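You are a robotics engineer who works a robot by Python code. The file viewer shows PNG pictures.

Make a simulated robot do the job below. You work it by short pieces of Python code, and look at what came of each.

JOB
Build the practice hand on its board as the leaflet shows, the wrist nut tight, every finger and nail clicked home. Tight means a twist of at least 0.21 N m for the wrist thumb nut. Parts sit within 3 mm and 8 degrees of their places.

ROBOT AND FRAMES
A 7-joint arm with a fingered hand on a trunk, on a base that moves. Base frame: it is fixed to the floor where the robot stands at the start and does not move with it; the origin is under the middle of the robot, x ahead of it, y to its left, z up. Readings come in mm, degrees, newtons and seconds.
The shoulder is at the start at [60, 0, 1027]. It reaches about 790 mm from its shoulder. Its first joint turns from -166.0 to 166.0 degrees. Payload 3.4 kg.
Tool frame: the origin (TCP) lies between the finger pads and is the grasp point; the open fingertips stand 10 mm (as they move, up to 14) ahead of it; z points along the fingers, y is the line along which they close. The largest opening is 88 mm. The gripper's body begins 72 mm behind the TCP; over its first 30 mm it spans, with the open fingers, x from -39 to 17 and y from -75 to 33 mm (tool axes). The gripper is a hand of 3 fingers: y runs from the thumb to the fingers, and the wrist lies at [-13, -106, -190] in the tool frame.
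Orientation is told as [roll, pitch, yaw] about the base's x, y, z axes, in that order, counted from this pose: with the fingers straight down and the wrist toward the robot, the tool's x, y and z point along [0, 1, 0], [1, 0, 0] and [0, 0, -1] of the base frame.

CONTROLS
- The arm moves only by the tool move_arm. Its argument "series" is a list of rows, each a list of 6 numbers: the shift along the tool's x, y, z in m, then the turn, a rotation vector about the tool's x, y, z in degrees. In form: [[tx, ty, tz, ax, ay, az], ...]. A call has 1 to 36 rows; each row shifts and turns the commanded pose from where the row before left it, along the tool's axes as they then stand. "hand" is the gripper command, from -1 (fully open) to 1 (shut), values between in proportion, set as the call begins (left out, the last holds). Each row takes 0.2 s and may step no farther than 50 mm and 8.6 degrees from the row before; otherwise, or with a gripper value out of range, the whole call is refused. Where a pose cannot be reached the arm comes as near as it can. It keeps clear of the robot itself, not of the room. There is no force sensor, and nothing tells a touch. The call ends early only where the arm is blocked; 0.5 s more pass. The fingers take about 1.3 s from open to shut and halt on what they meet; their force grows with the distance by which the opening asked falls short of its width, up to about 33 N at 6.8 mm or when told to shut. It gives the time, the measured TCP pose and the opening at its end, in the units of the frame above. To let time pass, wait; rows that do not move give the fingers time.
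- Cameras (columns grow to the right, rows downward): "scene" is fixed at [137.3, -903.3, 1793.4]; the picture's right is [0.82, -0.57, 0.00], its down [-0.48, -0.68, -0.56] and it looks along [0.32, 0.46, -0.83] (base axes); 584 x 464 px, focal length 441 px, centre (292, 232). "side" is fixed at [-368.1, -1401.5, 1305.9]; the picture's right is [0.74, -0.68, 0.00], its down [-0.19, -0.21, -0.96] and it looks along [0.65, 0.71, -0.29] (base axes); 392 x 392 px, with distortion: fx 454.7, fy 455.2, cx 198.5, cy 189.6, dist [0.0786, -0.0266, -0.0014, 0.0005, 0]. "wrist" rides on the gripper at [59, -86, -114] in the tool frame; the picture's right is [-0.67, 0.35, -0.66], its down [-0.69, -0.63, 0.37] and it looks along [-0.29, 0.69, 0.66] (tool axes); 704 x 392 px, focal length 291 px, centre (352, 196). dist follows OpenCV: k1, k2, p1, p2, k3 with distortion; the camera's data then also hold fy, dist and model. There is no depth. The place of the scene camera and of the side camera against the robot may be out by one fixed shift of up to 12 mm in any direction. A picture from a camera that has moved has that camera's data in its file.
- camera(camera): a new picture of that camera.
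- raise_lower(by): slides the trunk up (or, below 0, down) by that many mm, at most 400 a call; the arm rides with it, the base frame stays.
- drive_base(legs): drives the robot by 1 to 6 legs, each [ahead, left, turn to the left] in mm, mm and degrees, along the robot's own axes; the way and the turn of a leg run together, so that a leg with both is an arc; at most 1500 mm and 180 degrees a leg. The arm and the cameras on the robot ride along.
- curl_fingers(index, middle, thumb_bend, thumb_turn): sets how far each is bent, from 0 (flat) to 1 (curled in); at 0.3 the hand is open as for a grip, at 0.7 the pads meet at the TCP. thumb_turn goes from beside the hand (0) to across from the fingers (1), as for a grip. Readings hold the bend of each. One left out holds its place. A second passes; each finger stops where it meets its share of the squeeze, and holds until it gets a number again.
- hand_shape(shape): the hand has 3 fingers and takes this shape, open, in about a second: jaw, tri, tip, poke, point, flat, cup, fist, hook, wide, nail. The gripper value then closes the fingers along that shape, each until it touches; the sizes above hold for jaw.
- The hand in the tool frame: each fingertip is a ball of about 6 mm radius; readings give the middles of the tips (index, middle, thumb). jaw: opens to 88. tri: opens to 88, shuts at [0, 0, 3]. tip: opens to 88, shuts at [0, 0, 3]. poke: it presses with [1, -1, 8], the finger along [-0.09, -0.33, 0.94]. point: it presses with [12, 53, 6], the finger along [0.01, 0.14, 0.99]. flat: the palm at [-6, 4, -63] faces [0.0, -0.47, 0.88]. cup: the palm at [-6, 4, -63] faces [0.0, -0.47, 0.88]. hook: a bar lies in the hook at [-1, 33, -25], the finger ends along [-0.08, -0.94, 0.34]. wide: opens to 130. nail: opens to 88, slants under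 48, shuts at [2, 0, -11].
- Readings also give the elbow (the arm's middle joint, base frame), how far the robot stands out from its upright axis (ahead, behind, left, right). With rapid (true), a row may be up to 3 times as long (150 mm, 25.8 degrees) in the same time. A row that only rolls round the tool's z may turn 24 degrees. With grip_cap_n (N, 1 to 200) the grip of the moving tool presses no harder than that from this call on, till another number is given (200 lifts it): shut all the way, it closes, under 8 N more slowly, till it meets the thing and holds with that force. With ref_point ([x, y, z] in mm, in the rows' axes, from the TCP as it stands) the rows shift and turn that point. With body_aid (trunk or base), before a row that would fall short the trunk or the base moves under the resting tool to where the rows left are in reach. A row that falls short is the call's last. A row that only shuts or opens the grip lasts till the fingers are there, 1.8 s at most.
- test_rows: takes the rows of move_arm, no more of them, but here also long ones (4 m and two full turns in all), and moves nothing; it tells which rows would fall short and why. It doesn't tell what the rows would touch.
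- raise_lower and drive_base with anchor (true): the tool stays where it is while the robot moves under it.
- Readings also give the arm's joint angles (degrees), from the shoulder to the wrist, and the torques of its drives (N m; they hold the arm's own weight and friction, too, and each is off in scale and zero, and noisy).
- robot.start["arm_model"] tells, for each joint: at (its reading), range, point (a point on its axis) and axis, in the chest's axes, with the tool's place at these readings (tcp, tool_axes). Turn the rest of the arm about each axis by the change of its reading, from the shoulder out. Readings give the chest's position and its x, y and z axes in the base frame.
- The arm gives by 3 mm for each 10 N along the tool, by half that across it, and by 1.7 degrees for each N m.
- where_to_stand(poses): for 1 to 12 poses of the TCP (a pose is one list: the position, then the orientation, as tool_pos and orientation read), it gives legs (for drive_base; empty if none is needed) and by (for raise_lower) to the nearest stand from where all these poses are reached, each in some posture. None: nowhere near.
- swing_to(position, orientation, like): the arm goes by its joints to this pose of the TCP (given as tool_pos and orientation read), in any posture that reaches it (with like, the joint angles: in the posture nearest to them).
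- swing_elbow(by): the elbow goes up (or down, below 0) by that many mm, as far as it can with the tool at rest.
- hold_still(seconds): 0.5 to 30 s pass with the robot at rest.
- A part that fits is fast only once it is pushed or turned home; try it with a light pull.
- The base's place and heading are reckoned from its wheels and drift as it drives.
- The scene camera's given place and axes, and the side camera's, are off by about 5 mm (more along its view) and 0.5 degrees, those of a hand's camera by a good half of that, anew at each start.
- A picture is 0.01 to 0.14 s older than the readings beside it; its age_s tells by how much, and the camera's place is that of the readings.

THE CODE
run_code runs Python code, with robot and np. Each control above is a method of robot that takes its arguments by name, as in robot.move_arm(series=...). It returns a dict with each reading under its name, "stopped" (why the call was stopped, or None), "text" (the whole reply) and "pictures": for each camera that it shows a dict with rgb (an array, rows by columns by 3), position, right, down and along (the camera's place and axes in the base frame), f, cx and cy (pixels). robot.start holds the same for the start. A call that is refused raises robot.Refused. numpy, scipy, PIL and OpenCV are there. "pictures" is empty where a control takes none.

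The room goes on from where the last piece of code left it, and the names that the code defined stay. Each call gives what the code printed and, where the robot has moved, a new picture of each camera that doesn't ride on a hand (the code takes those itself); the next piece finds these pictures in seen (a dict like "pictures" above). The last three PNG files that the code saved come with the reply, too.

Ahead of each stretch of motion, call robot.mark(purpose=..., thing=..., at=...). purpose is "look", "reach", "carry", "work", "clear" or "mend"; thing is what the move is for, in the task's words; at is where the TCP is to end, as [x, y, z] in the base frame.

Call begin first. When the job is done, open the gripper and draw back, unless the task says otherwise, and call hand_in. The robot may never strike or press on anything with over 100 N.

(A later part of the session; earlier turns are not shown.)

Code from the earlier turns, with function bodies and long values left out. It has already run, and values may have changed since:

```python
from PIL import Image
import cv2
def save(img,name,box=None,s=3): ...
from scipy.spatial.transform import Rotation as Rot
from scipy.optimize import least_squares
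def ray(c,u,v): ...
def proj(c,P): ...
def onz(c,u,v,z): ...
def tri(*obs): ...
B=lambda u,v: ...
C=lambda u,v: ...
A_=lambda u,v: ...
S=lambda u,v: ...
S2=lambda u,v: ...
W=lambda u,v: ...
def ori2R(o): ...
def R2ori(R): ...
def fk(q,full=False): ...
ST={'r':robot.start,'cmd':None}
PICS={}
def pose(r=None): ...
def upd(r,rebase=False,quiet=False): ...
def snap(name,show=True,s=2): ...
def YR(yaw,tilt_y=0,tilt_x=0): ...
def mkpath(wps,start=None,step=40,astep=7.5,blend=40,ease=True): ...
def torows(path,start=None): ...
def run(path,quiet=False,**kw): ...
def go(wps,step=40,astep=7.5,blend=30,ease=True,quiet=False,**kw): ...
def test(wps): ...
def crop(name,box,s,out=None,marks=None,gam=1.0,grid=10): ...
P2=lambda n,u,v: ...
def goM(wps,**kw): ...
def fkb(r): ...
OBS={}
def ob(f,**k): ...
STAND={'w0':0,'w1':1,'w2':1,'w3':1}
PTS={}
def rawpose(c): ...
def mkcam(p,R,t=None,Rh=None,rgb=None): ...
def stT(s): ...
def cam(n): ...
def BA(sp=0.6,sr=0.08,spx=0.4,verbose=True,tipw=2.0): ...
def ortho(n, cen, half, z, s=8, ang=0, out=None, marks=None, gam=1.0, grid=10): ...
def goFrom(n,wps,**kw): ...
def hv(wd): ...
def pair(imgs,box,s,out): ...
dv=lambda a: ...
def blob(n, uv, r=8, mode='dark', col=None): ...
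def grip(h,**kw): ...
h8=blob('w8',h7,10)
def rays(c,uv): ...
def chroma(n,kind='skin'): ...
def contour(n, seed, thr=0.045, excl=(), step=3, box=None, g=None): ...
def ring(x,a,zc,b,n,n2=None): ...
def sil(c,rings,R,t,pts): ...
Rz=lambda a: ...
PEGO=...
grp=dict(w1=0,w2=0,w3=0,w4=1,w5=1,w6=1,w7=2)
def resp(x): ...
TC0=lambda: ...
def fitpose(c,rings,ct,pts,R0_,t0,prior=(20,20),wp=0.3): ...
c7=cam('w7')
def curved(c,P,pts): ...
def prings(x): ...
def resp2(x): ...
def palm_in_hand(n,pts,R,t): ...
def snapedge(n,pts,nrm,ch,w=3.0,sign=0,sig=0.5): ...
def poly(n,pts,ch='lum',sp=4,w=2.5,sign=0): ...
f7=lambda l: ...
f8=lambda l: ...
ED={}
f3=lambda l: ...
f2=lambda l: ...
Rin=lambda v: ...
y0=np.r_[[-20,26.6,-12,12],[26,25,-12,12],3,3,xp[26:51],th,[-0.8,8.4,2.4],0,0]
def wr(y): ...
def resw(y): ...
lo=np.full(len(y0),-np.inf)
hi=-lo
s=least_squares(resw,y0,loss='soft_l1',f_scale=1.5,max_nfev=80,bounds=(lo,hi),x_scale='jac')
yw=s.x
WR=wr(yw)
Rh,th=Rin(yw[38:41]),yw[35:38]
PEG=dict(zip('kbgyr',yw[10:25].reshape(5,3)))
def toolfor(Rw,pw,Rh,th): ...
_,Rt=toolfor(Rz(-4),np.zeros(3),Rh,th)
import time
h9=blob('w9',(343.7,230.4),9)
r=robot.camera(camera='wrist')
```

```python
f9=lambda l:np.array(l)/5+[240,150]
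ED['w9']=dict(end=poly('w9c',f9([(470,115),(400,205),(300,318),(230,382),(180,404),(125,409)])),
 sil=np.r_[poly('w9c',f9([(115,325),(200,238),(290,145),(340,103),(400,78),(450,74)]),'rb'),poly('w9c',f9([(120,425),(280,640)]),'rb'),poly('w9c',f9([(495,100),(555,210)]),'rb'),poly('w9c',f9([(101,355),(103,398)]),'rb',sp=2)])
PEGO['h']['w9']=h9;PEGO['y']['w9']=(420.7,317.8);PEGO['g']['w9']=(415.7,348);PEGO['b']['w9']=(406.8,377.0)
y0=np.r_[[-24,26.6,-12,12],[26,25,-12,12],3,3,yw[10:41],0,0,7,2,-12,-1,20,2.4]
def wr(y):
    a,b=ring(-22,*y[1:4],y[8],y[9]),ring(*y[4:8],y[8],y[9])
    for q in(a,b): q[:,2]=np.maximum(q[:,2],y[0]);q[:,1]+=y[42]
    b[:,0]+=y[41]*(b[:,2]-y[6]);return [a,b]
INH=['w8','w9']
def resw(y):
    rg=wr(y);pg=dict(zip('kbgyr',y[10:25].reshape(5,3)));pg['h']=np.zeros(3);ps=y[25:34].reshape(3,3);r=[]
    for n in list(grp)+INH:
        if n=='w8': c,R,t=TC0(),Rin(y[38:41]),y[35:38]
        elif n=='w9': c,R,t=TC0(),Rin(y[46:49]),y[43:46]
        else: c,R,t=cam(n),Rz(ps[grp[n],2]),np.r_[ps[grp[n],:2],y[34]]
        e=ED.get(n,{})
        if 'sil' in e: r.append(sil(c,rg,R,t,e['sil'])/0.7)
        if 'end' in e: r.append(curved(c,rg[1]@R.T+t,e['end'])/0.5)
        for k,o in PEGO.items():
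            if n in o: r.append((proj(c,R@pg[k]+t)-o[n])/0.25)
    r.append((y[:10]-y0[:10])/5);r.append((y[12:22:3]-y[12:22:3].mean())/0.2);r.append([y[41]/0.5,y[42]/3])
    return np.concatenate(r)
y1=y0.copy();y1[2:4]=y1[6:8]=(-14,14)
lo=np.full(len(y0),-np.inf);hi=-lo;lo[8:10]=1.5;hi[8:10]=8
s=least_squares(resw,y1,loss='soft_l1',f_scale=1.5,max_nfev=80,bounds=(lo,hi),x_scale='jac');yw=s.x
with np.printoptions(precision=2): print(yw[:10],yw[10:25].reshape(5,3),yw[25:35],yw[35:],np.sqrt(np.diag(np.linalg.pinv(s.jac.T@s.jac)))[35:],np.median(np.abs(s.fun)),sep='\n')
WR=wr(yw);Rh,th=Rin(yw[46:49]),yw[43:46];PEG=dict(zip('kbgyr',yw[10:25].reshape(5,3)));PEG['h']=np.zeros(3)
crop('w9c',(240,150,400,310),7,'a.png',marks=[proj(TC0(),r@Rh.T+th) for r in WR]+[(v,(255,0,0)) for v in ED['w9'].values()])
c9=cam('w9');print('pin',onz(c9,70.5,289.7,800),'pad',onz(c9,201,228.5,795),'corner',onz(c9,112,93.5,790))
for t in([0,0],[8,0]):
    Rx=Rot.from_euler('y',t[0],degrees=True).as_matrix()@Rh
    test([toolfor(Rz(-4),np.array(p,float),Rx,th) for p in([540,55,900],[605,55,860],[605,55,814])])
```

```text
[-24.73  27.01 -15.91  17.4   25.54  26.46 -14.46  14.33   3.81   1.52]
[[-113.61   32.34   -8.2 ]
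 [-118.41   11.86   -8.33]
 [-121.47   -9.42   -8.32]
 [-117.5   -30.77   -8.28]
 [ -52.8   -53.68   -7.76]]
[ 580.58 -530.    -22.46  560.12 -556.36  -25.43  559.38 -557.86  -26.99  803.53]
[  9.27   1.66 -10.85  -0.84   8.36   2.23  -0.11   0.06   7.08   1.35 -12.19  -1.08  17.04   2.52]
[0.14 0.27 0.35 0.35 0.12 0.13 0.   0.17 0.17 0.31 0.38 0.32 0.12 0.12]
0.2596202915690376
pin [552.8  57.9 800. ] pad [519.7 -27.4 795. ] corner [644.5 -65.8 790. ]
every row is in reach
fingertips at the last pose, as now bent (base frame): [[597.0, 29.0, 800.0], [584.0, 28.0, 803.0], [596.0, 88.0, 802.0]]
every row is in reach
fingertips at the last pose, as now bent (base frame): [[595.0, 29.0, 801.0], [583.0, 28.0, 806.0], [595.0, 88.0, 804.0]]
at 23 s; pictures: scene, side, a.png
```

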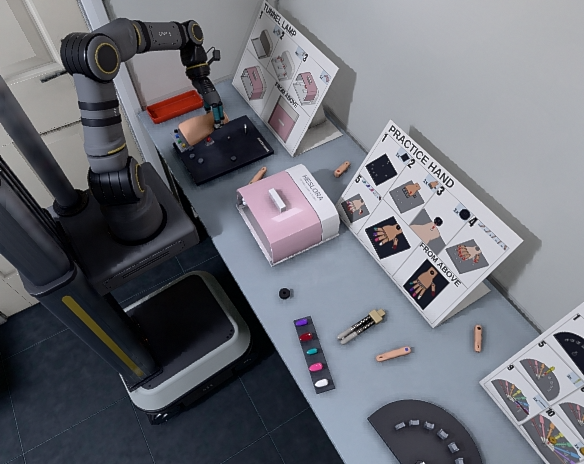

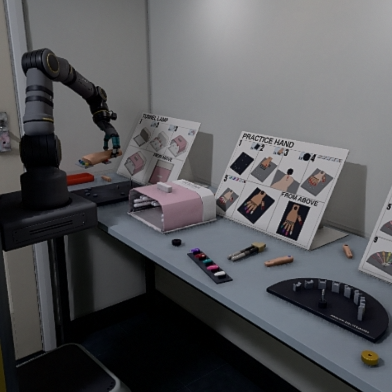

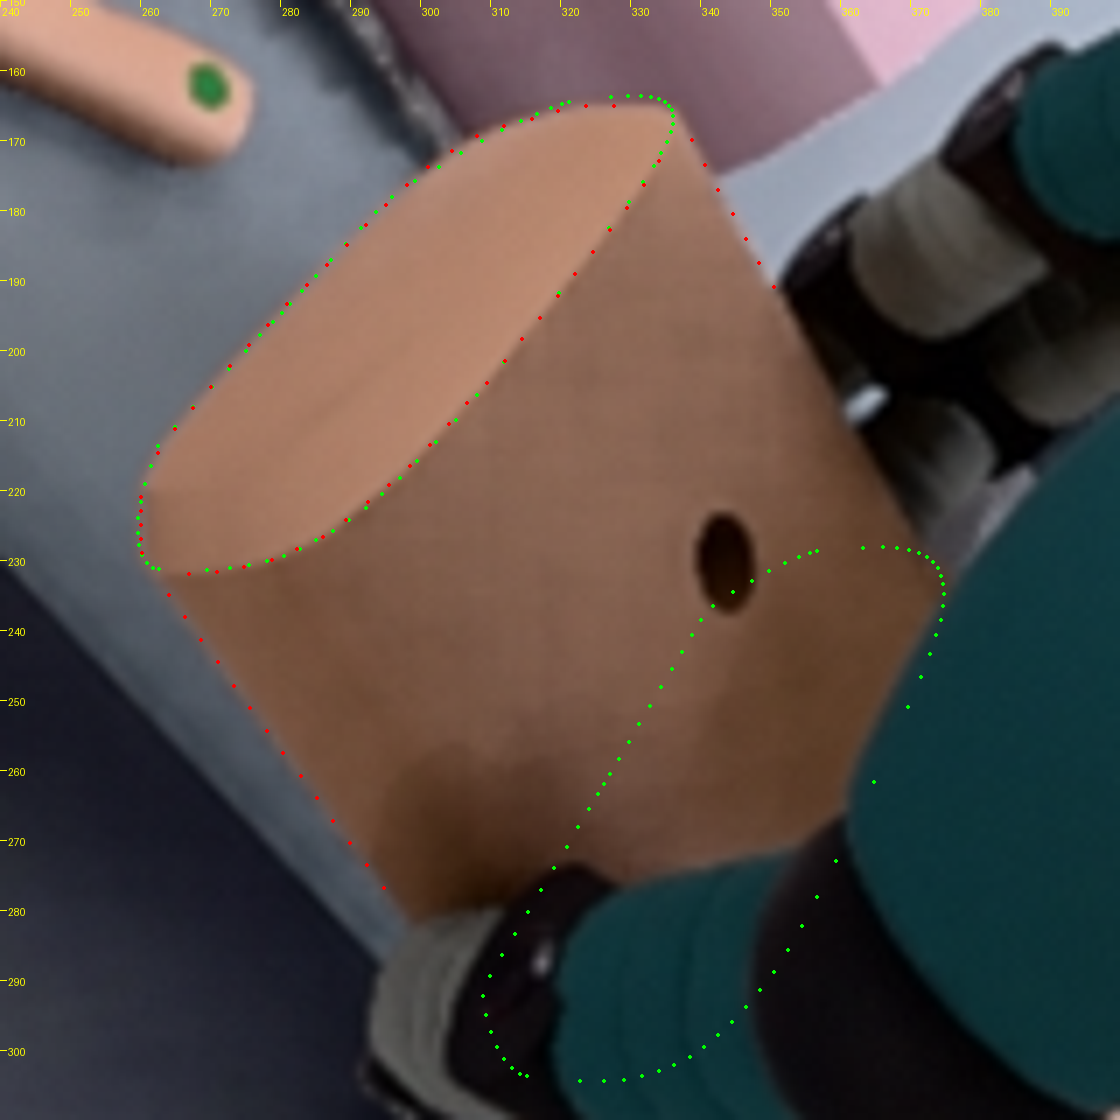

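```python
robot.mark(purpose='carry',thing='palm of the practice hand',at=[606,58,803])
goFrom('w9',[toolfor(Rz(-3),np.array([555,58,892.]),Rh,th)],step=22,astep=3,blend=30)
c=snap('w10');STAND['w10']=2
print(blob('w10',h9,9),h9,ST['r']['fingertips'])
```

```text
t 25.4 pos [543.4, 59.9, 883.2] ori [-17.1, 1.8, -91.0] w 38.2 stop None | cmd [544.7  59.7 882.5] [-17.    1.4 -90.7]
   q [-53.2, 48.2, -29.0, 73.1, -2.4, 93.7, 112.5] tq [0.13, -11.53, -2.38, -4.98, -0.36, 0.66, -0.1] chest [121.5, -129.1, 1025.5]
(344.81, 231.51) (343.74, 230.4) [[3.5, 29.6, 3.1], [-9.7, 30.3, 3.7], [-0.1, -29.6, 3.1]]
at 25 s; pictures: scene, side, w10.png
```

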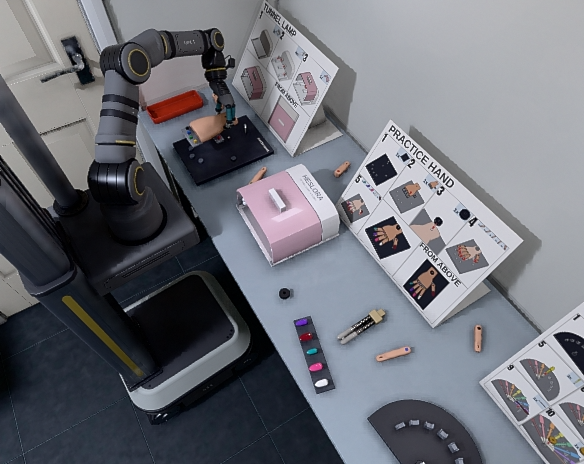

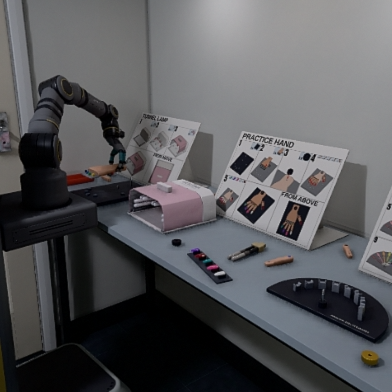

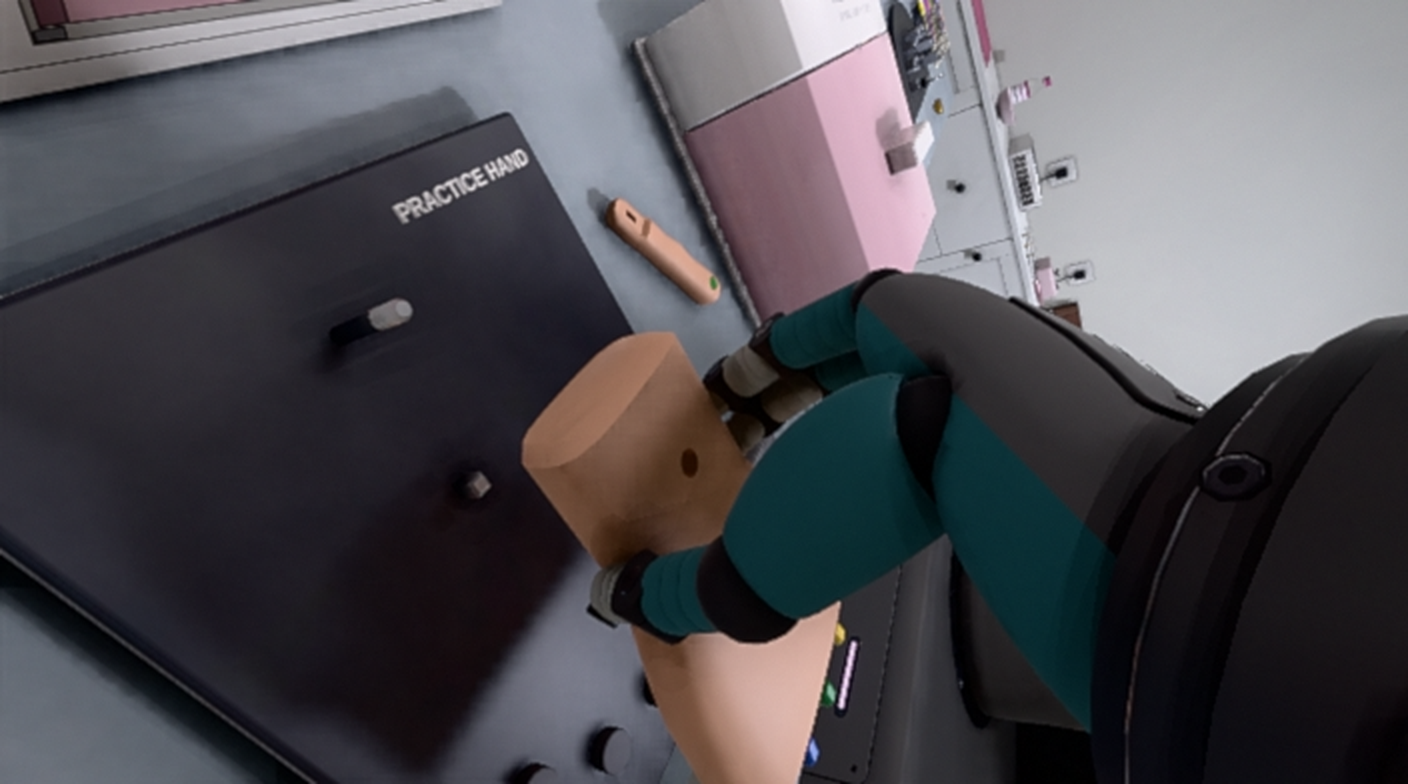

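```python
crop('w10',(150,130,260,260),10,'a.png',gam=0.6)
crop('w10',(180,10,400,160),6,'b.png',gam=0.7)
a=crop('w10',(380,290,440,392),10);b=crop('w10',(240,300,340,392),10,gam=0.6)
o=Image.new('RGB',(a.width+b.width,a.height));o.paste(a,(0,0));o.paste(b,(a.width,0));o.save('c.png')
```

```text
at 25 s; pictures: a.png, b.png, c.png
```

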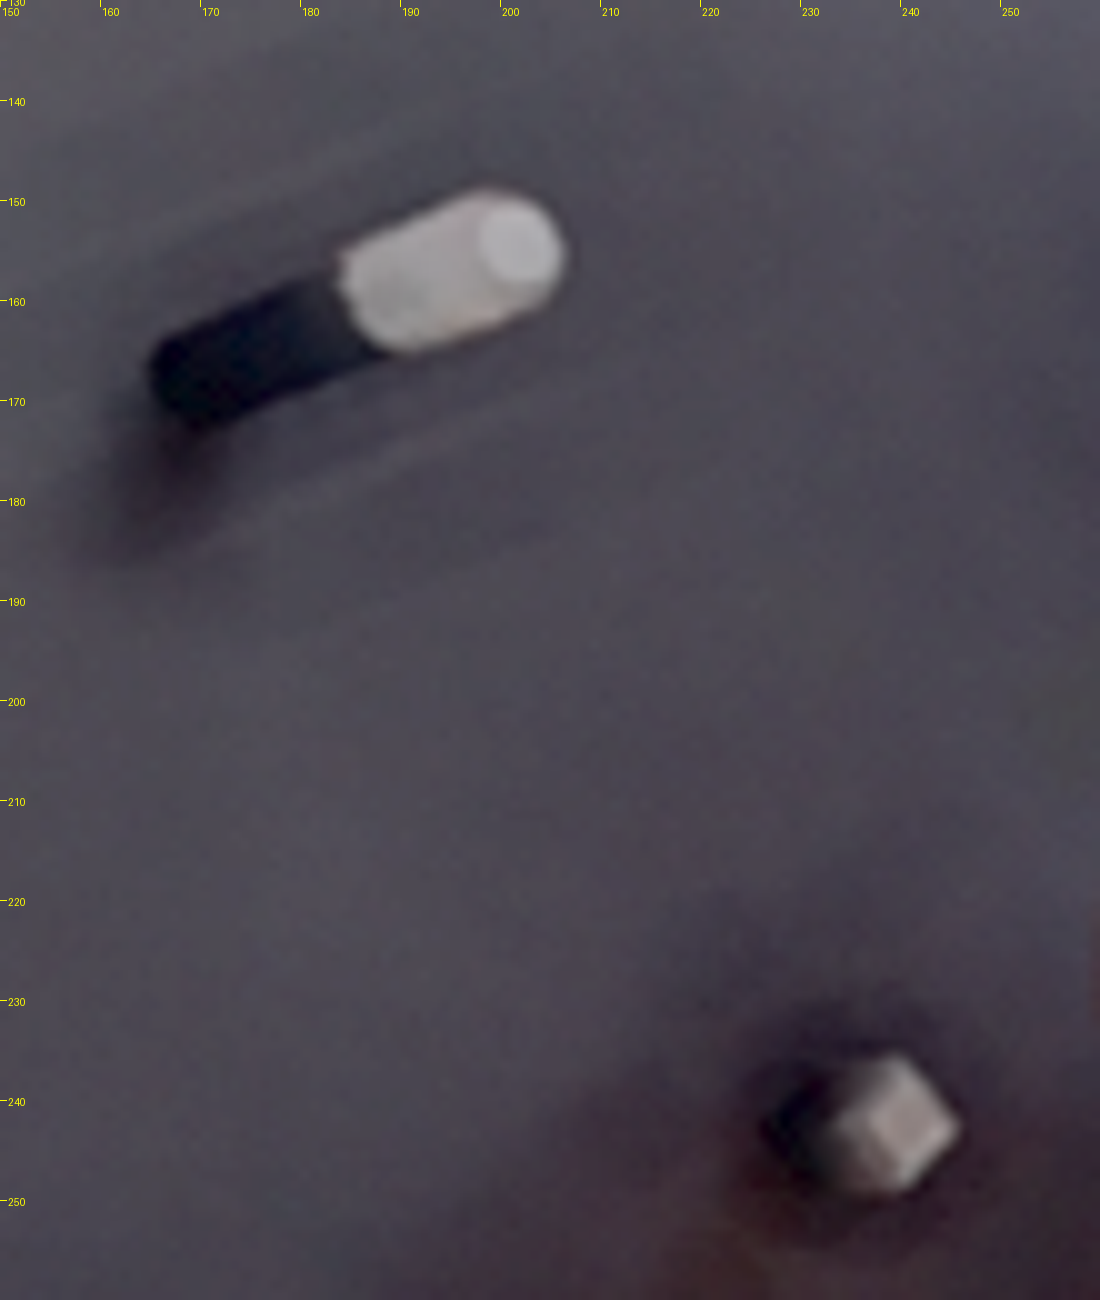

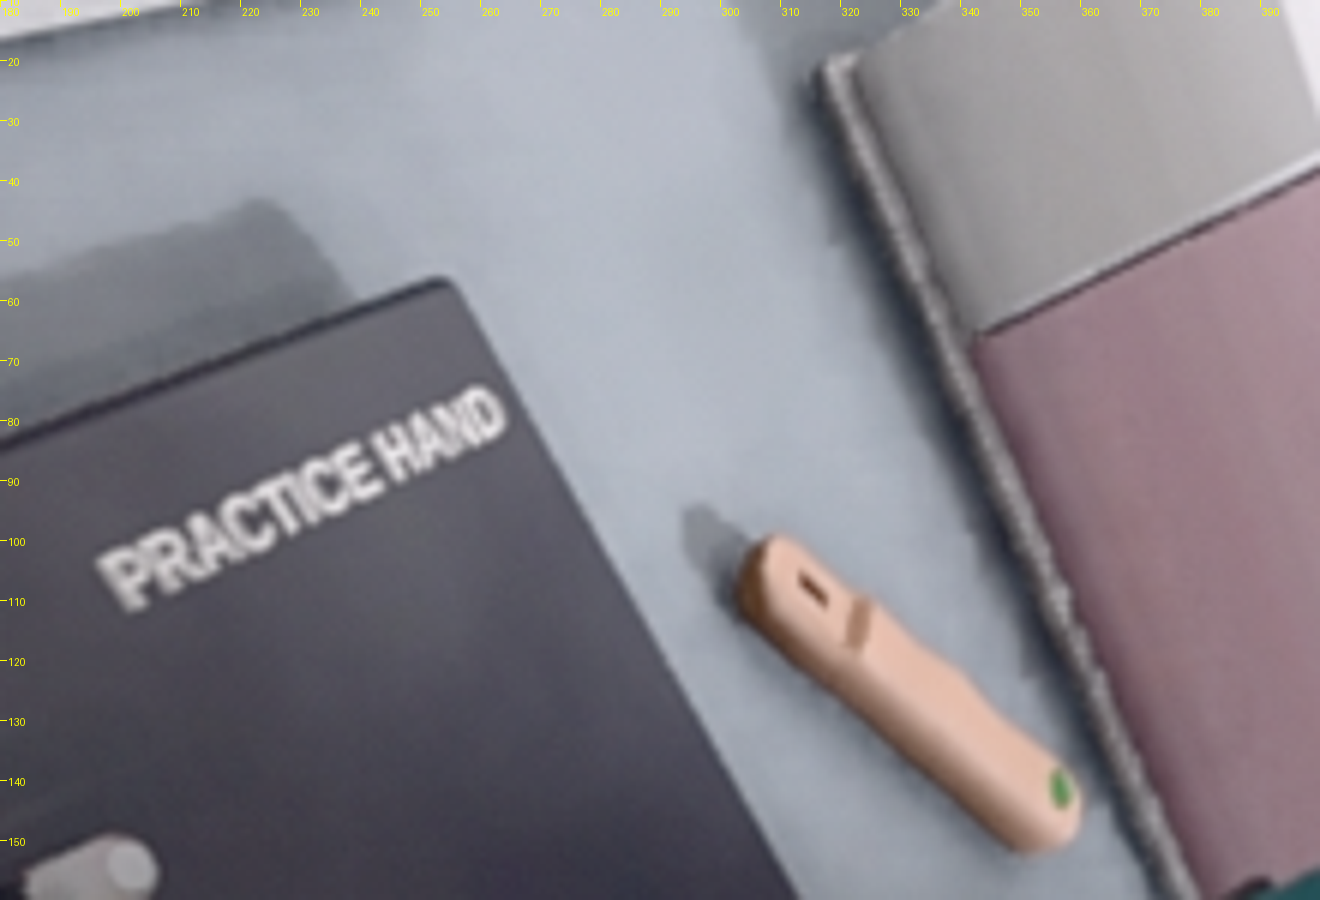

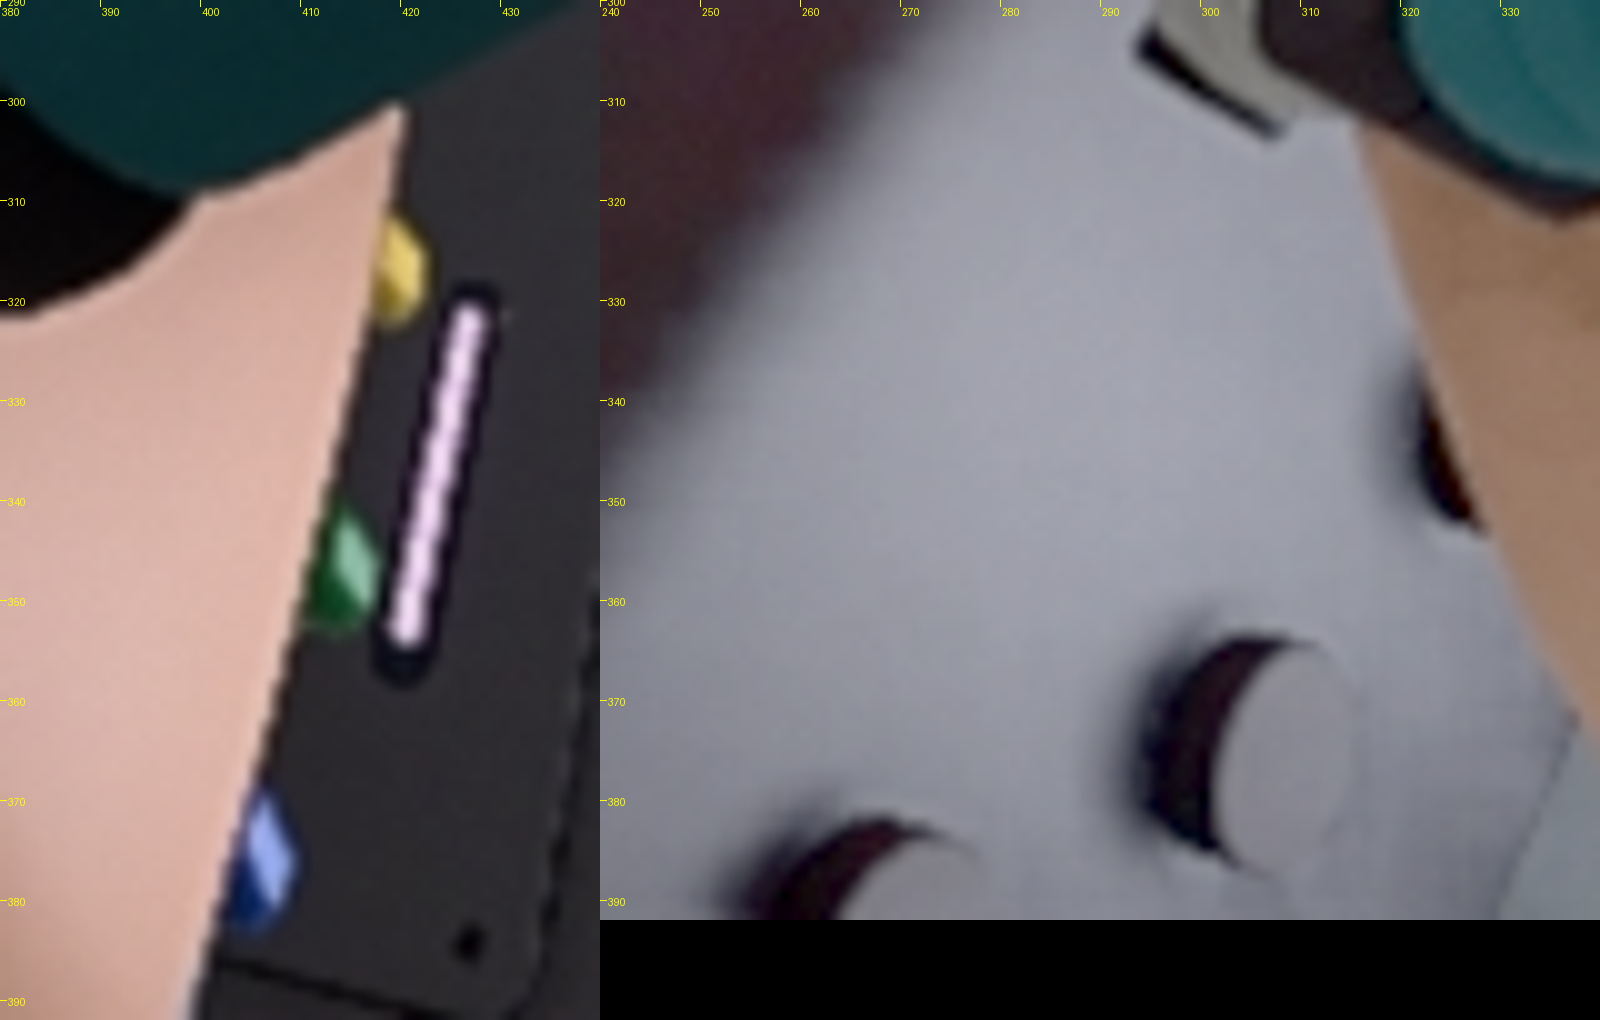

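```python
def rect(c,P,half,s=4):
    a=(np.arange(int(2*half*s))+.5)/s-half
    Q=np.asarray(P,float)+a[None,:,None]*np.array([1,0,0.])+a[:,None,None]*np.array([0,1,0.])
    uv=(proj(c,Q)-0.5).astype(np.float32)
    return cv2.remap(np.asarray(c['rgb']).astype(np.float32),uv[...,0],uv[...,1],cv2.INTER_CUBIC,borderMode=cv2.BORDER_REPLICATE)
def match(f,nref,nnew,z=None,half=7,search=6,add=True,minc=0.7,guess=None):
    cr,cn=cam(nref),cam(nnew);z=PTS[f][2] if z is None else z
    P=onz(cr,*OBS[f][nref],z);Pn=P if guess is None else P+np.r_[guess,0];s=4
    u=proj(cn,Pn)
    if not(6<u[0]<698 and 6<u[1]<386): return None
    T=rect(cr,P,half,s);I=rect(cn,Pn,half+search,s)
    m=cv2.matchTemplate(cv2.GaussianBlur(I,(0,0),1.5),cv2.GaussianBlur(T,(0,0),1.5),cv2.TM_CCOEFF_NORMED)
    j,i=np.unravel_index(m.argmax(),m.shape)
    if m.max()<minc or min(i,j)<1 or max(i,j)>=m.shape[0]-1: print('  no match',f,nnew,round(float(m.max()),2));return None
    pk=lambda a,b,c:0.5*(a-c)/(a-2*b+c)
    d=np.array([i+pk(*m[j,i-1:i+2]),j+pk(*m[j-1:j+2,i])])/s-search
    uv=tuple(np.round(proj(cn,Pn+np.r_[d,0]),2))
    if add: OBS[f][nnew]=uv
    print('  ',f,nnew,'c',round(float(m.max()),2),'d',d);return uv
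GR=(-1,1,0)
PICS['w9']['rgb']=PICS['w9c']['rgb']
ob('green_dot0',w9=blob('w9',(269.7,162.3),5,'col',GR),w10=blob('w10',(356.8,141.5),5,'col',GR))
ob('green_slot0',w9=blob('w9',(209,134.7),6),w10=blob('w10',(315.6,108),5))
ob('B_pin',w9=(70.4,289.7),w10=(240.7,242.4))
ob('B_cBR',w9=(112.3,93.2),w10=(255,55.2))
for k,uv in dict(P=(27,153),T=(62,140),E=(88,129),D=(117,116)).items():
    ob('B_t'+k,w9=uv);match('B_t'+k,'w9','w10',790)
ob('lampseam',w9=(250.5,88.2),w10=(342.8,66))
BA(verbose=['B_','green','lamps'])
c10=cam('w10');zb=np.mean([PTS['B_t'+k][2] for k in 'PTED']);print('board z',zb)
sb=onz(c10,169.6,167.7,zb);print('stud base',sb)
o,d=ray(c10,201.9,154.3);tt=((sb-o)[:2]@d[:2])/(d[:2]@d[:2]);print('stud top',o+tt*d)
e1=poly('w10',[(258,61),(275,91),(310,156)]);e2=poly('w10',[(245,58.7),(180,83),(20,142)],sp=8)
for e in(e1,e2):
    Q=np.array([onz(c10,*p,zb) for p in e]);u=np.linalg.svd(Q-Q.mean(0))[2][0];print('edge',np.degrees(np.arctan2(u[1],u[0])),Q.mean(0))
```

```text
B_tP w10 c 0.99 d [-2.6 -2.4]
   B_tT w10 c 0.99 d [-2.7 -2.6]
   B_tE w10 c 0.99 d [-2.7 -2.8]
   B_tD w10 c 0.99 d [-2.8 -3.1]
HE dt [-2.44 -0.76 -1.01] +- [0.84 0.87 1.18] dr [ 0.13  0.02 -0.07] +- [0.14 0.11 0.18] cost 33.5 stands {2: array([ 0., -0., -0.])}
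  w1 [ 0.42  0.21  0.25  0.02 -0.03  0.02]
  w10 [ 0.26 -0.38 -0.05 -0.   -0.01 -0.01]
  w2 [-0.38 -0.08 -0.02 -0.01  0.02  0.04]
  w3 [-0.71 -0.01  0.61 -0.08  0.02  0.07]
  w4 [-0.22  0.36  0.08  0.02 -0.03 -0.01]
  w5 [ 0.54 -0.1  -0.43  0.    0.03 -0.01]
  w6 [ 0.43 -0.25 -0.22  0.03  0.02 -0.1 ]
  w7 [ 0.12 -0.31 -0.14  0.02 -0.04 -0.06]
  w8 [-0.21  0.19 -0.09  0.01 -0.02  0.03]
  w9 [-0.26  0.38  0.05  0.01  0.01  0.02]
  green_dot0 [ 515.55 -133.21  797.95] {'w9': 0.1, 'w10': 0.1}
  green_slot0 [ 576.18 -103.66  792.26] {'w9': 0.2, 'w10': 0.2}
  B_pin [552.54  59.32 807.78] {'w9': 0.2, 'w10': 0.2}
  B_cBR [642.58 -62.23 795.89] {'w9': 0.1, 'w10': 0.1}
  B_tP [631.32  10.41 797.56] {'w9': 0.0, 'w10': 0.0}
  B_tT [628.86  -9.38 797.63] {'w9': 0.0, 'w10': 0.0}
  B_tE [627.55 -26.95 797.6 ] {'w9': 0.1, 'w10': 0.1}
  B_tD [626.3  -49.64 797.7 ] {'w9': 0.1, 'w10': 0.1}
  lampseam [ 589.44 -192.73  790.66] {'w9': 0.1, 'w10': 0.1}
board z 797.6207354070239
stud base [612.9  55.1 797.6]
stud top [613.1  55.  834.3]
edge 175.43837861121813 [595.8 -56.6 797.6]
edge 85.28240557700332 [650.5  35.2 797.6]
at 25 s; pictures: none, as the robot has not moved
```

```python
def brightcen(n,uv,ch,r=7):
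    return blob(n,uv,r,'col',ch)
def palm_fit(n,R,t,pegs=True):
    T=TC0();a=np.asarray(PICS[n]['rgb']).astype(float)
    h=blob(n,proj(T,t),9);d=np.array(h)-h9
    end=poly(n,f9([(470,115),(400,205),(300,318),(230,382),(180,404),(125,409)])+d)
    sl=np.r_[poly(n,f9([(115,325),(200,238),(290,145),(340,103),(400,78),(450,74)])+d,'rb'),poly(n,f9([(120,425),(280,640)])+d,'rb'),poly(n,f9([(495,100),(555,210)])+d,'rb'),poly(n,f9([(101,355),(103,398)])+d,'rb',sp=2)]
    pts=[(PEG['h'],h)]+[(PEG[k],uv) for k,uv in pegs.items()]
    def res(x):
        R1=Rot.from_rotvec(np.radians(x[3:])).as_matrix()@R;t1=t+x[:3]
        return np.concatenate([sil(T,WR,R1,t1,sl)/0.7,curved(T,WR[1]@R1.T+t1,end)/0.5]+[(proj(T,R1@P+t1)-uv)/0.25 for P,uv in pts])
    s=least_squares(res,np.zeros(6),loss='soft_l1',f_scale=1.5);x=s.x
    R1=Rot.from_rotvec(np.radians(x[3:])).as_matrix()@R;t1=t+x[:3]
    with np.printoptions(precision=2): print(n,'hole',h,t1,'rot',Rot.from_matrix(R1@np.diag([1,-1,-1])).as_rotvec(degrees=True),'med',np.median(np.abs(s.fun)).round(2))
    return R1,t1
Rh,th=palm_fit('w10',Rh,th,dict(y=(420.4,316.0),g=(415.5,346),b=(406.9,375)))
STUD=np.array([613.0,55.0,834.3]);BANG=-4.5
goFrom('w10',[toolfor(Rz(BANG),np.array([613,55,864.]),Rh,th)],step=14,astep=3,blend=18)
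c=snap('w11');STAND['w11']=2
crop('w11',(380,290,440,392),10,'a.png')
```

```text
w10 hole (344.81, 231.51) [  6.35   0.92 -12.6 ] rot [-1.27 17.55  1.59] med 0.4
t 27.4 pos [605.0, 56.5, 852.7] ori [-17.5, 1.3, -92.8] w 38.0 stop None | cmd [603.2  56.7 853.9] [-17.5   1.5 -93.1]
   q [-42.2, 65.7, -27.6, 46.4, 0.2, 102.0, 110.0] tq [-0.02, -13.85, -2.46, -5.02, -0.44, 0.54, -0.08] chest [121.7, -129.1, 1025.5]
at 27 s; pictures: scene, side, w11.png, a.png
```

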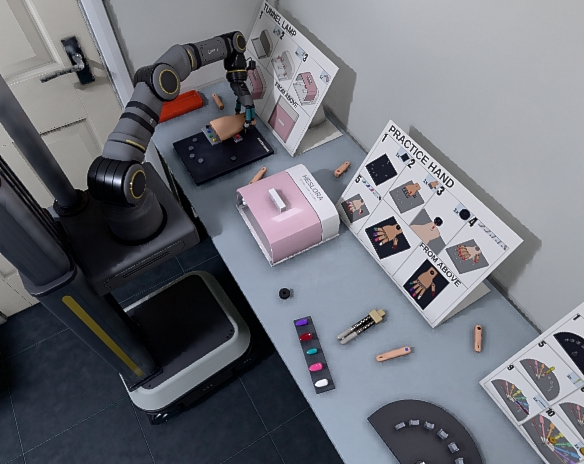

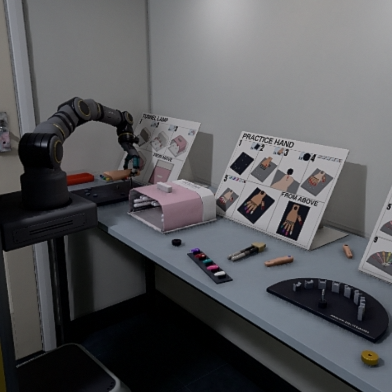

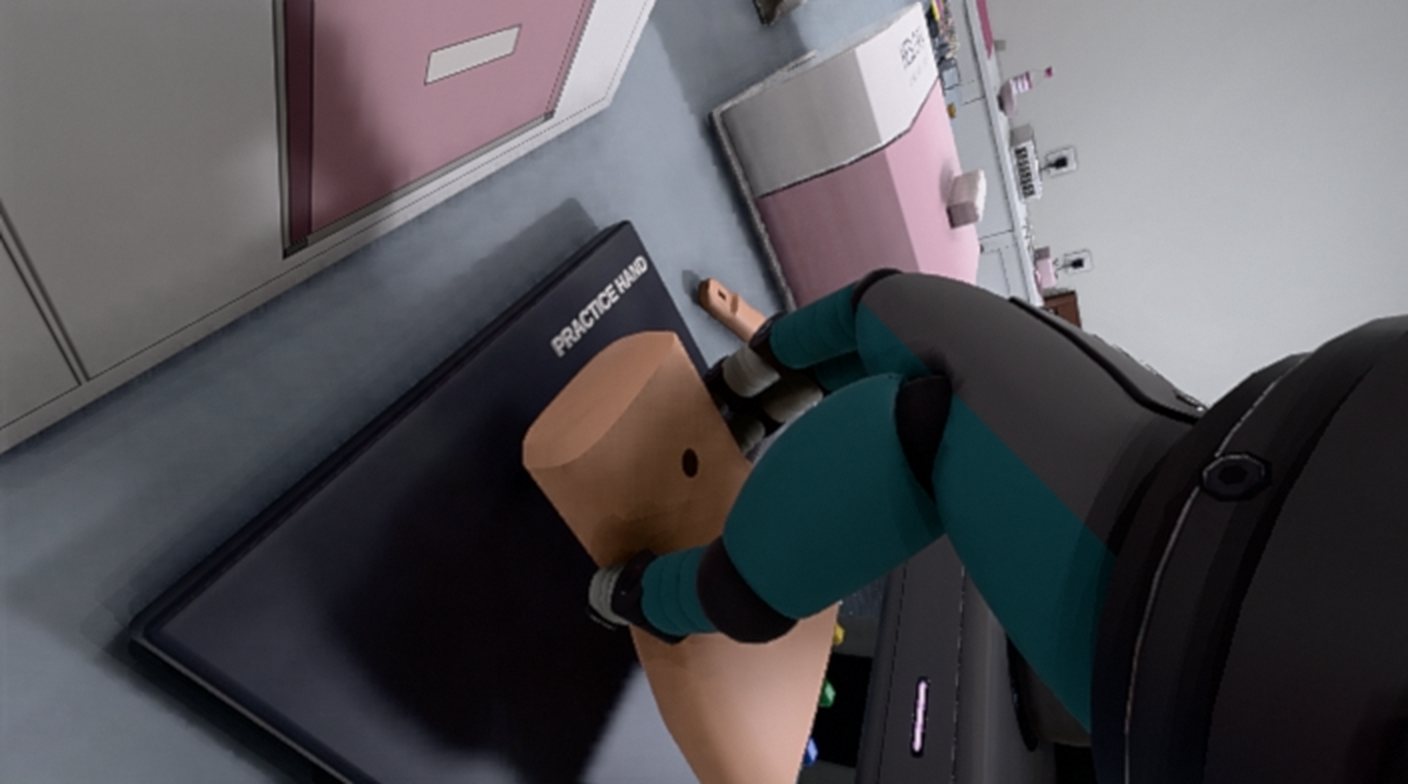

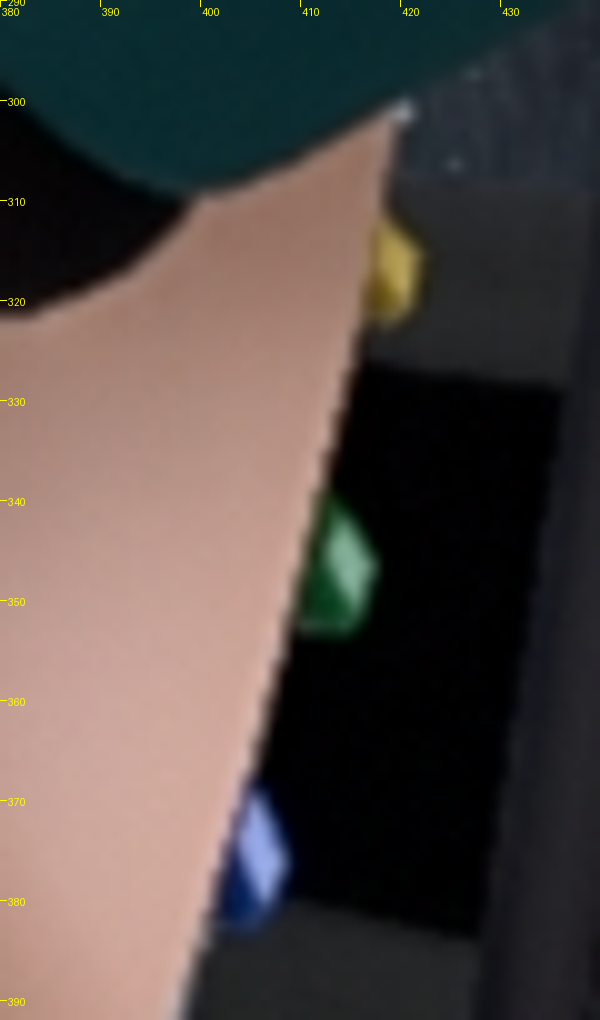

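```python
for k in 'PTED': match('B_t'+k,'w10','w11')
match('green_slot0','w10','w11',half=5)
a=crop('w10',(0,0,60,50),10);b=crop('w11',(120,95,180,145),10);c_=crop('w11',(350,75,410,125),10)
o=Image.new('RGB',(1800,500));o.paste(a,(0,0));o.paste(b,(600,0));o.paste(c_,(1200,0));o.save('a.png')
BA(verbose=['B_','green'])
Rh,th=palm_fit('w11',Rh,th,dict(y=(419.8,316.0),g=(415,346),b=(406.2,375)))
def state(n,Rh,th,loc=(0,0,-24.5)):
    c=cam(n);R=c['tR']@Rh;p=c['tp']+c['tR']@th
    with np.printoptions(precision=2): print(n,'origin',p,'loc',p+R@np.array(loc,float),'rpy',Rot.from_matrix(R).as_euler('xyz',degrees=True))
    return p,R
state('w11',Rh,th)
c10=cam('w10');zb=np.mean([PTS['B_t'+k][2] for k in 'PTED']);sb=onz(c10,169.6,167.7,zb);o,d=ray(c10,201.9,154.3);tt=((sb-o)[:2]@d[:2])/(d[:2]@d[:2]);print('stud',sb,o+tt*d)
```

```text
B_tP w11 c 0.99 d [0.2 0.7]
   B_tT w11 c 0.99 d [0.3 0.7]
   B_tE w11 c 0.99 d [0.3 0.8]
   B_tD w11 c 0.99 d [0.5 0.9]
   green_slot0 w11 c 0.99 d [1.2 1.3]
HE dt [-2.49 -0.78 -0.99] +- [0.83 0.86 1.18] dr [ 0.14  0.02 -0.11] +- [0.14 0.11 0.17] cost 34.4 stands {2: array([-0.,  0., -0.])}
  w1 [ 0.42  0.19  0.25  0.02 -0.03  0.01]
  w10 [ 0.28 -0.27 -0.23  0.01 -0.01  0.  ]
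  w11 [ 0.01 -0.13  0.14 -0.   -0.   -0.02]
  w2 [-0.39 -0.09 -0.02 -0.01  0.02  0.04]
  w3 [-0.72 -0.01  0.63 -0.08  0.02  0.07]
  w4 [-0.23  0.38  0.07  0.02 -0.03 -0.01]
  w5 [ 0.55 -0.1  -0.44  0.    0.03 -0.01]
  w6 [ 0.43 -0.24 -0.23  0.03  0.02 -0.1 ]
  w7 [ 0.12 -0.3  -0.15  0.02 -0.04 -0.06]
  w8 [-0.21  0.18 -0.07  0.01 -0.02  0.03]
  w9 [-0.29  0.43  0.09  0.01  0.01  0.03]
  green_dot0 [ 515.4  -133.71  797.26] {'w9': 0.1, 'w10': 0.1}
  green_slot0 [ 576.22 -104.62  791.  ] {'w9': 0.4, 'w10': 0.2, 'w11': 0.3}
  B_pin [552.38  59.37 807.36] {'w9': 0.2, 'w10': 0.2}
  B_cBR [642.66 -62.36 795.29] {'w9': 0.1, 'w10': 0.1}
  B_tP [631.28  10.5  797.14] {'w9': 0.1, 'w10': 0.1, 'w11': 0.1}
  B_tT [628.86  -9.38 797.1 ] {'w9': 0.1, 'w10': 0.0, 'w11': 0.0}
  B_tE [627.56 -26.96 797.09] {'w9': 0.1, 'w10': 0.0, 'w11': 0.1}
  B_tD [626.34 -49.77 797.08] {'w9': 0.1, 'w10': 0.1, 'w11': 0.0}
w11 hole (345.04, 231.68) [  6.4    0.55 -13.12] rot [-1.41 17.92  1.52] med 0.41
w11 origin [615.06  55.79 863.87] loc [615.23  55.63 839.37] rpy [-0.35 -0.43 -4.21]
stud [612.9  55.1 797.1] [613.   55.1 833.9]
at 27 s; pictures: a.png
```

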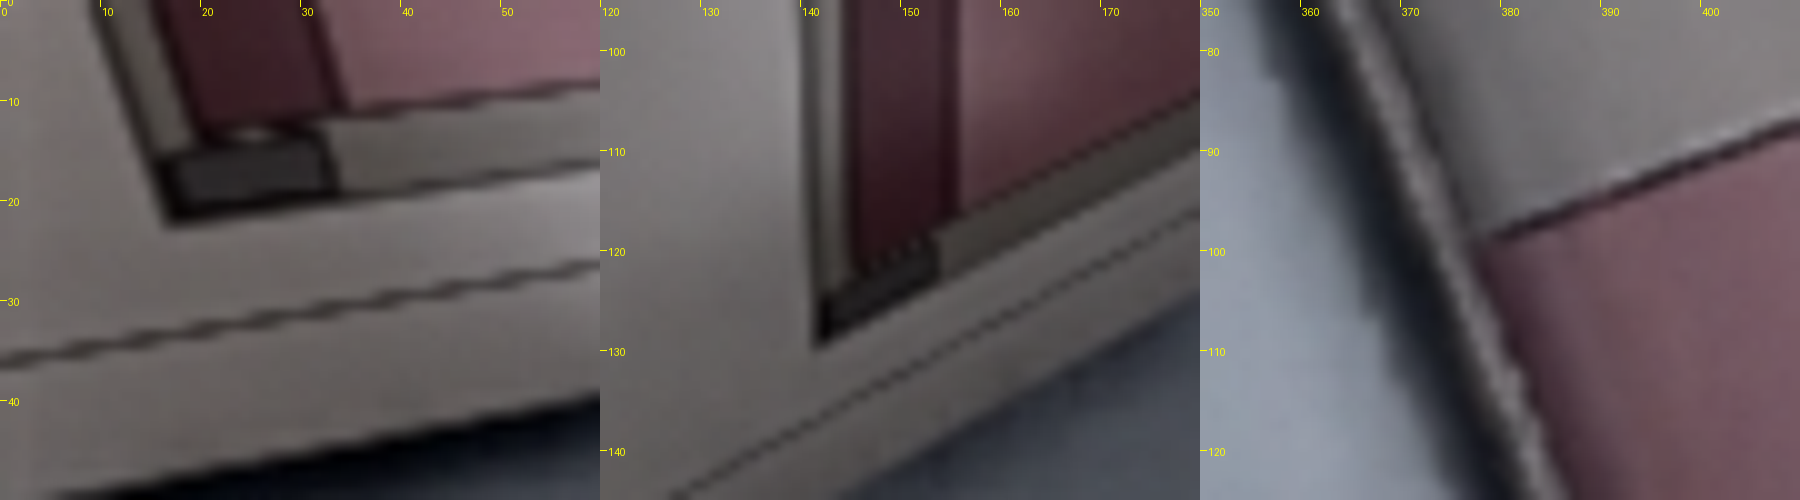

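```python
ob('lfL1',w10=(16.7,22.7),w11=(141.6,130.0));ob('lampseam',w11=(378,99.6))
STUD=np.array([613.0,55.1,833.9])
goFrom('w11',[toolfor(Rz(BANG),np.r_[STUD[:2],STUD[2]+24.5+1.0],Rh,th)],step=3,astep=1,blend=1)
c=snap('w12',show=False);STAND['w12']=2
for k in 'PTED': match('B_t'+k,'w11','w12')
match('green_slot0','w11','w12',half=5)
def track(f,nref,nnew,r=8,search=10):
    # plain image patch tracking between nearly equal views
    u0=np.array(OBS[f][nref]);g=proj(cam(nnew),PTS[f]) if f in PTS else u0
    T=cv2.getRectSubPix(np.asarray(PICS[nref]['rgb']).astype(np.float32),(2*r+1,2*r+1),tuple(u0-0.5))
    I=cv2.getRectSubPix(np.asarray(PICS[nnew]['rgb']).astype(np.float32),(2*(r+search)+1,)*2,tuple(g-0.5))
    m=cv2.matchTemplate(I,T,cv2.TM_CCOEFF_NORMED);j,i=np.unravel_index(m.argmax(),m.shape)
    if m.max()<0.85 or min(i,j)<1 or max(i,j)>=m.shape[0]-1: print('  no track',f);return
    pk=lambda a,b,c:0.5*(a-c)/(a-2*b+c)
    OBS[f][nnew]=tuple(g+np.array([i+pk(*m[j,i-1:i+2]),j+pk(*m[j-1:j+2,i])])-search)
track('lfL1','w11','w12');track('lampseam','w11','w12')
BA(verbose=['B_tP','lfL'])
def pegtrack(nref,nnew,pegs):
    out={}
    for k,uv in pegs.items():
        OBS['_t']={nref:uv};track('_t',nref,nnew,r=5,search=8)
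        if nnew in OBS['_t']: out[k]=OBS['_t'][nnew]
    OBS.pop('_t');return out
pg11=dict(y=(419.8,316.0),g=(415,346),b=(406.2,375));pg12=pegtrack('w11','w12',pg11);print(pg12)
Rh,th=palm_fit('w12',Rh,th,pg12);state('w12',Rh,th)
c10=cam('w10');zb=np.mean([PTS['B_t'+k][2] for k in 'PTED']);sb=onz(c10,169.6,167.7,zb);o,d=ray(c10,201.9,154.3);tt=((sb-o)[:2]@d[:2])/(d[:2]@d[:2]);print('stud',sb,o+tt*d)
```

```text
t 28.5 pos [602.4, 55.5, 850.5] ori [-17.8, 1.5, -93.0] w 38.0 stop None | cmd [602.9  56.5 848.9] [-17.9   1.6 -93.2]
   q [-42.5, 65.3, -27.4, 47.9, 0.4, 101.0, 110.1] tq [0.28, -13.26, -2.41, -5.01, -0.45, 0.59, -0.11] chest [121.7, -129.1, 1025.5]
   B_tP w12 c 1.0 d [-0.1 -1.1]
   B_tT w12 c 0.99 d [-0.2 -1.3]
   B_tE w12 c 0.99 d [-0.2 -1.5]
   B_tD w12 c 0.99 d [-0.3 -1.8]
   green_slot0 w12 c 0.99 d [-0.9 -2. ]
HE dt [-2.34 -0.76 -1.05] +- [0.82 0.87 1.18] dr [ 0.12  0.04 -0.04] +- [0.14 0.11 0.16] cost 41.3 stands {2: array([-0., -0., -0.])}
  w1 [ 0.41  0.24  0.24  0.02 -0.03  0.02]
  w10 [ 0.29 -0.55 -0.18  0.04 -0.01 -0.01]
  w11 [ 0.21 -0.04  0.69 -0.04 -0.01 -0.01]
  w12 [-0.22  0.22 -0.5  -0.01  0.01  0.02]
  w2 [-0.39 -0.09 -0.03 -0.01  0.02  0.04]
  w3 [-0.7  -0.    0.61 -0.08  0.02  0.07]
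  w4 [-0.22  0.34  0.08  0.02 -0.03 -0.01]
  w5 [ 0.53 -0.11 -0.43  0.    0.03 -0.01]
  w6 [ 0.42 -0.26 -0.21  0.03  0.02 -0.1 ]
  w7 [ 0.12 -0.32 -0.14  0.02 -0.04 -0.06]
  w8 [-0.2   0.21 -0.09  0.01 -0.02  0.03]
  w9 [-0.28  0.33  0.04  0.02  0.01  0.01]
  B_tP [631.39  10.24 797.47] {'w9': 0.1, 'w10': 0.1, 'w11': 0.0, 'w12': 0.1}
  lfL1 [697.36  59.17 794.64] {'w10': 0.1, 'w11': 0.2, 'w12': 0.2}
{'y': (np.float64(419.5099051475525), np.float64(315.9336556941271)), 'g': (np.float64(414.69411620497704), np.float64(345.93782833591104)), 'b': (np.float64(405.8734085679054), np.float64(374.9984688695986))}
w12 hole (345.12, 231.74) [  6.42   0.62 -13.13] rot [-1.51 18.06  1.63] med 0.42
w12 origin [612.72  55.43 860.04] loc [612.83  55.31 835.54] rpy [-0.27 -0.27 -4.36]
stud [613.   54.9 797.5] [613.2  54.9 834.2]
at 29 s; pictures: scene, side
```

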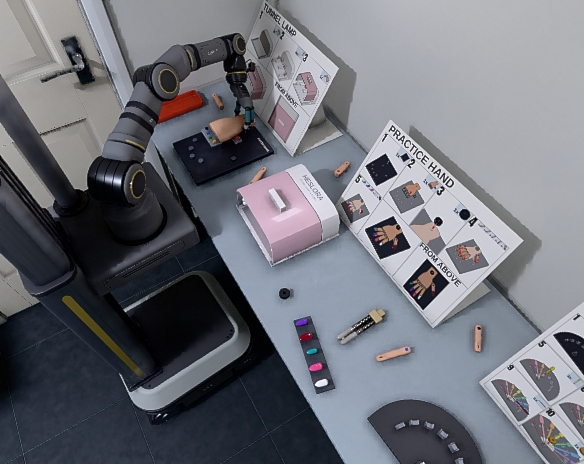

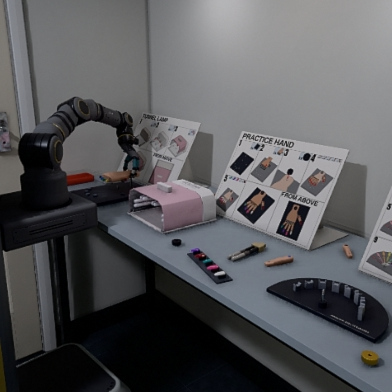

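```python
STUD=np.array([613.1,54.9,834.2])
robot.mark(purpose='work',thing='palm onto the stud and pin of the board',at=[603,56,812])
goFrom('w12',[toolfor(Rz(BANG),np.r_[STUD[:2],852.],Rh,th)],step=3,astep=1,blend=1)
c=snap('w13',show=False);STAND['w13']=2
pg13=pegtrack('w12','w13',pg12)
Rh13,th13=palm_fit('w13',Rh,th,pg13);state('w13',Rh13,th13)
```

```text
t 29.7 pos [602.9, 57.0, 841.4] ori [-18.3, 1.9, -93.5] w 38.0 stop None | cmd [603.   56.4 841.5] [-18.    1.7 -93.1]
   q [-41.7, 66.6, -27.0, 46.8, 1.0, 101.1, 110.3] tq [0.06, -13.36, -2.3, -4.74, -0.43, 0.51, -0.09] chest [121.7, -129.1, 1025.5]
w13 hole (345.2, 231.8) [  6.27   0.6  -13.06] rot [-1.67 18.23  1.67] med 0.35
w13 origin [612.52  55.48 852.05] loc [612.46  55.47 827.55] rpy [-0.03  0.14 -4.89]
at 30 s; pictures: scene, side
```

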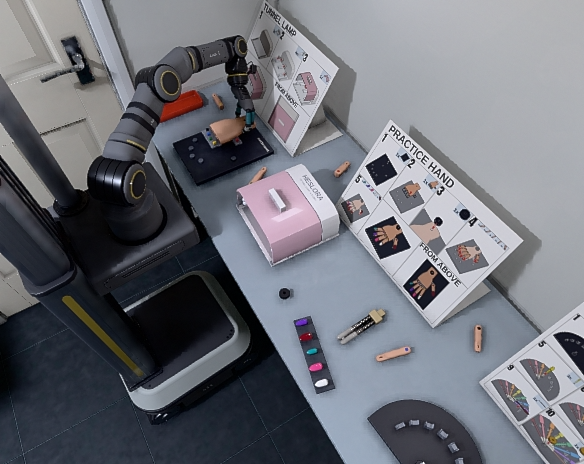

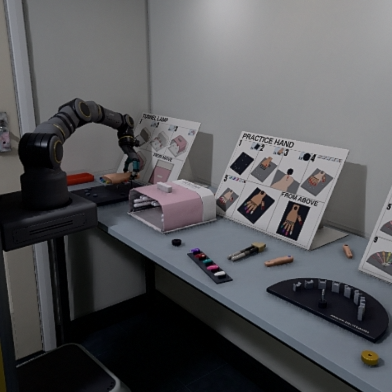

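```python
def dz(d,step=4,**kw):
    p,R=ST['cmd'];return go([(p+[0,0,d],R)],step=step,blend=step/2,**kw)
dz(-23.5,5)
c=snap('w14');STAND['w14']=2
pg14=pegtrack('w13','w14',pg13)
try:
    Rh14,th14=palm_fit('w14',Rh,th,pg14);state('w14',Rh14,th14)
except Exception as e: print(e)
```

```text
t 31.3 pos [603.6, 56.8, 819.1] ori [-18.3, 1.9, -93.4] w 38.0 stop None | cmd [603.   56.4 818. ] [-18.    1.7 -93.1]
   q [-41.4, 69.1, -26.5, 46.7, 1.5, 98.9, 111.1] tq [0.84, -12.84, -2.87, -4.13, -0.74, 0.63, 0.01] chest [121.7, -128.8, 1025.5]
  no track _t
  no track _t
w14 hole (345.49, 235.72) [ 4.16  2.4  -8.87] rot [-4.01 19.48  1.99] med 0.34
w14 origin [610.47  53.49 825.66] loc [610.86  52.45 801.19] rpy [-2.37 -1.12 -4.7 ]
at 31 s; pictures: scene, side, w14.png
```

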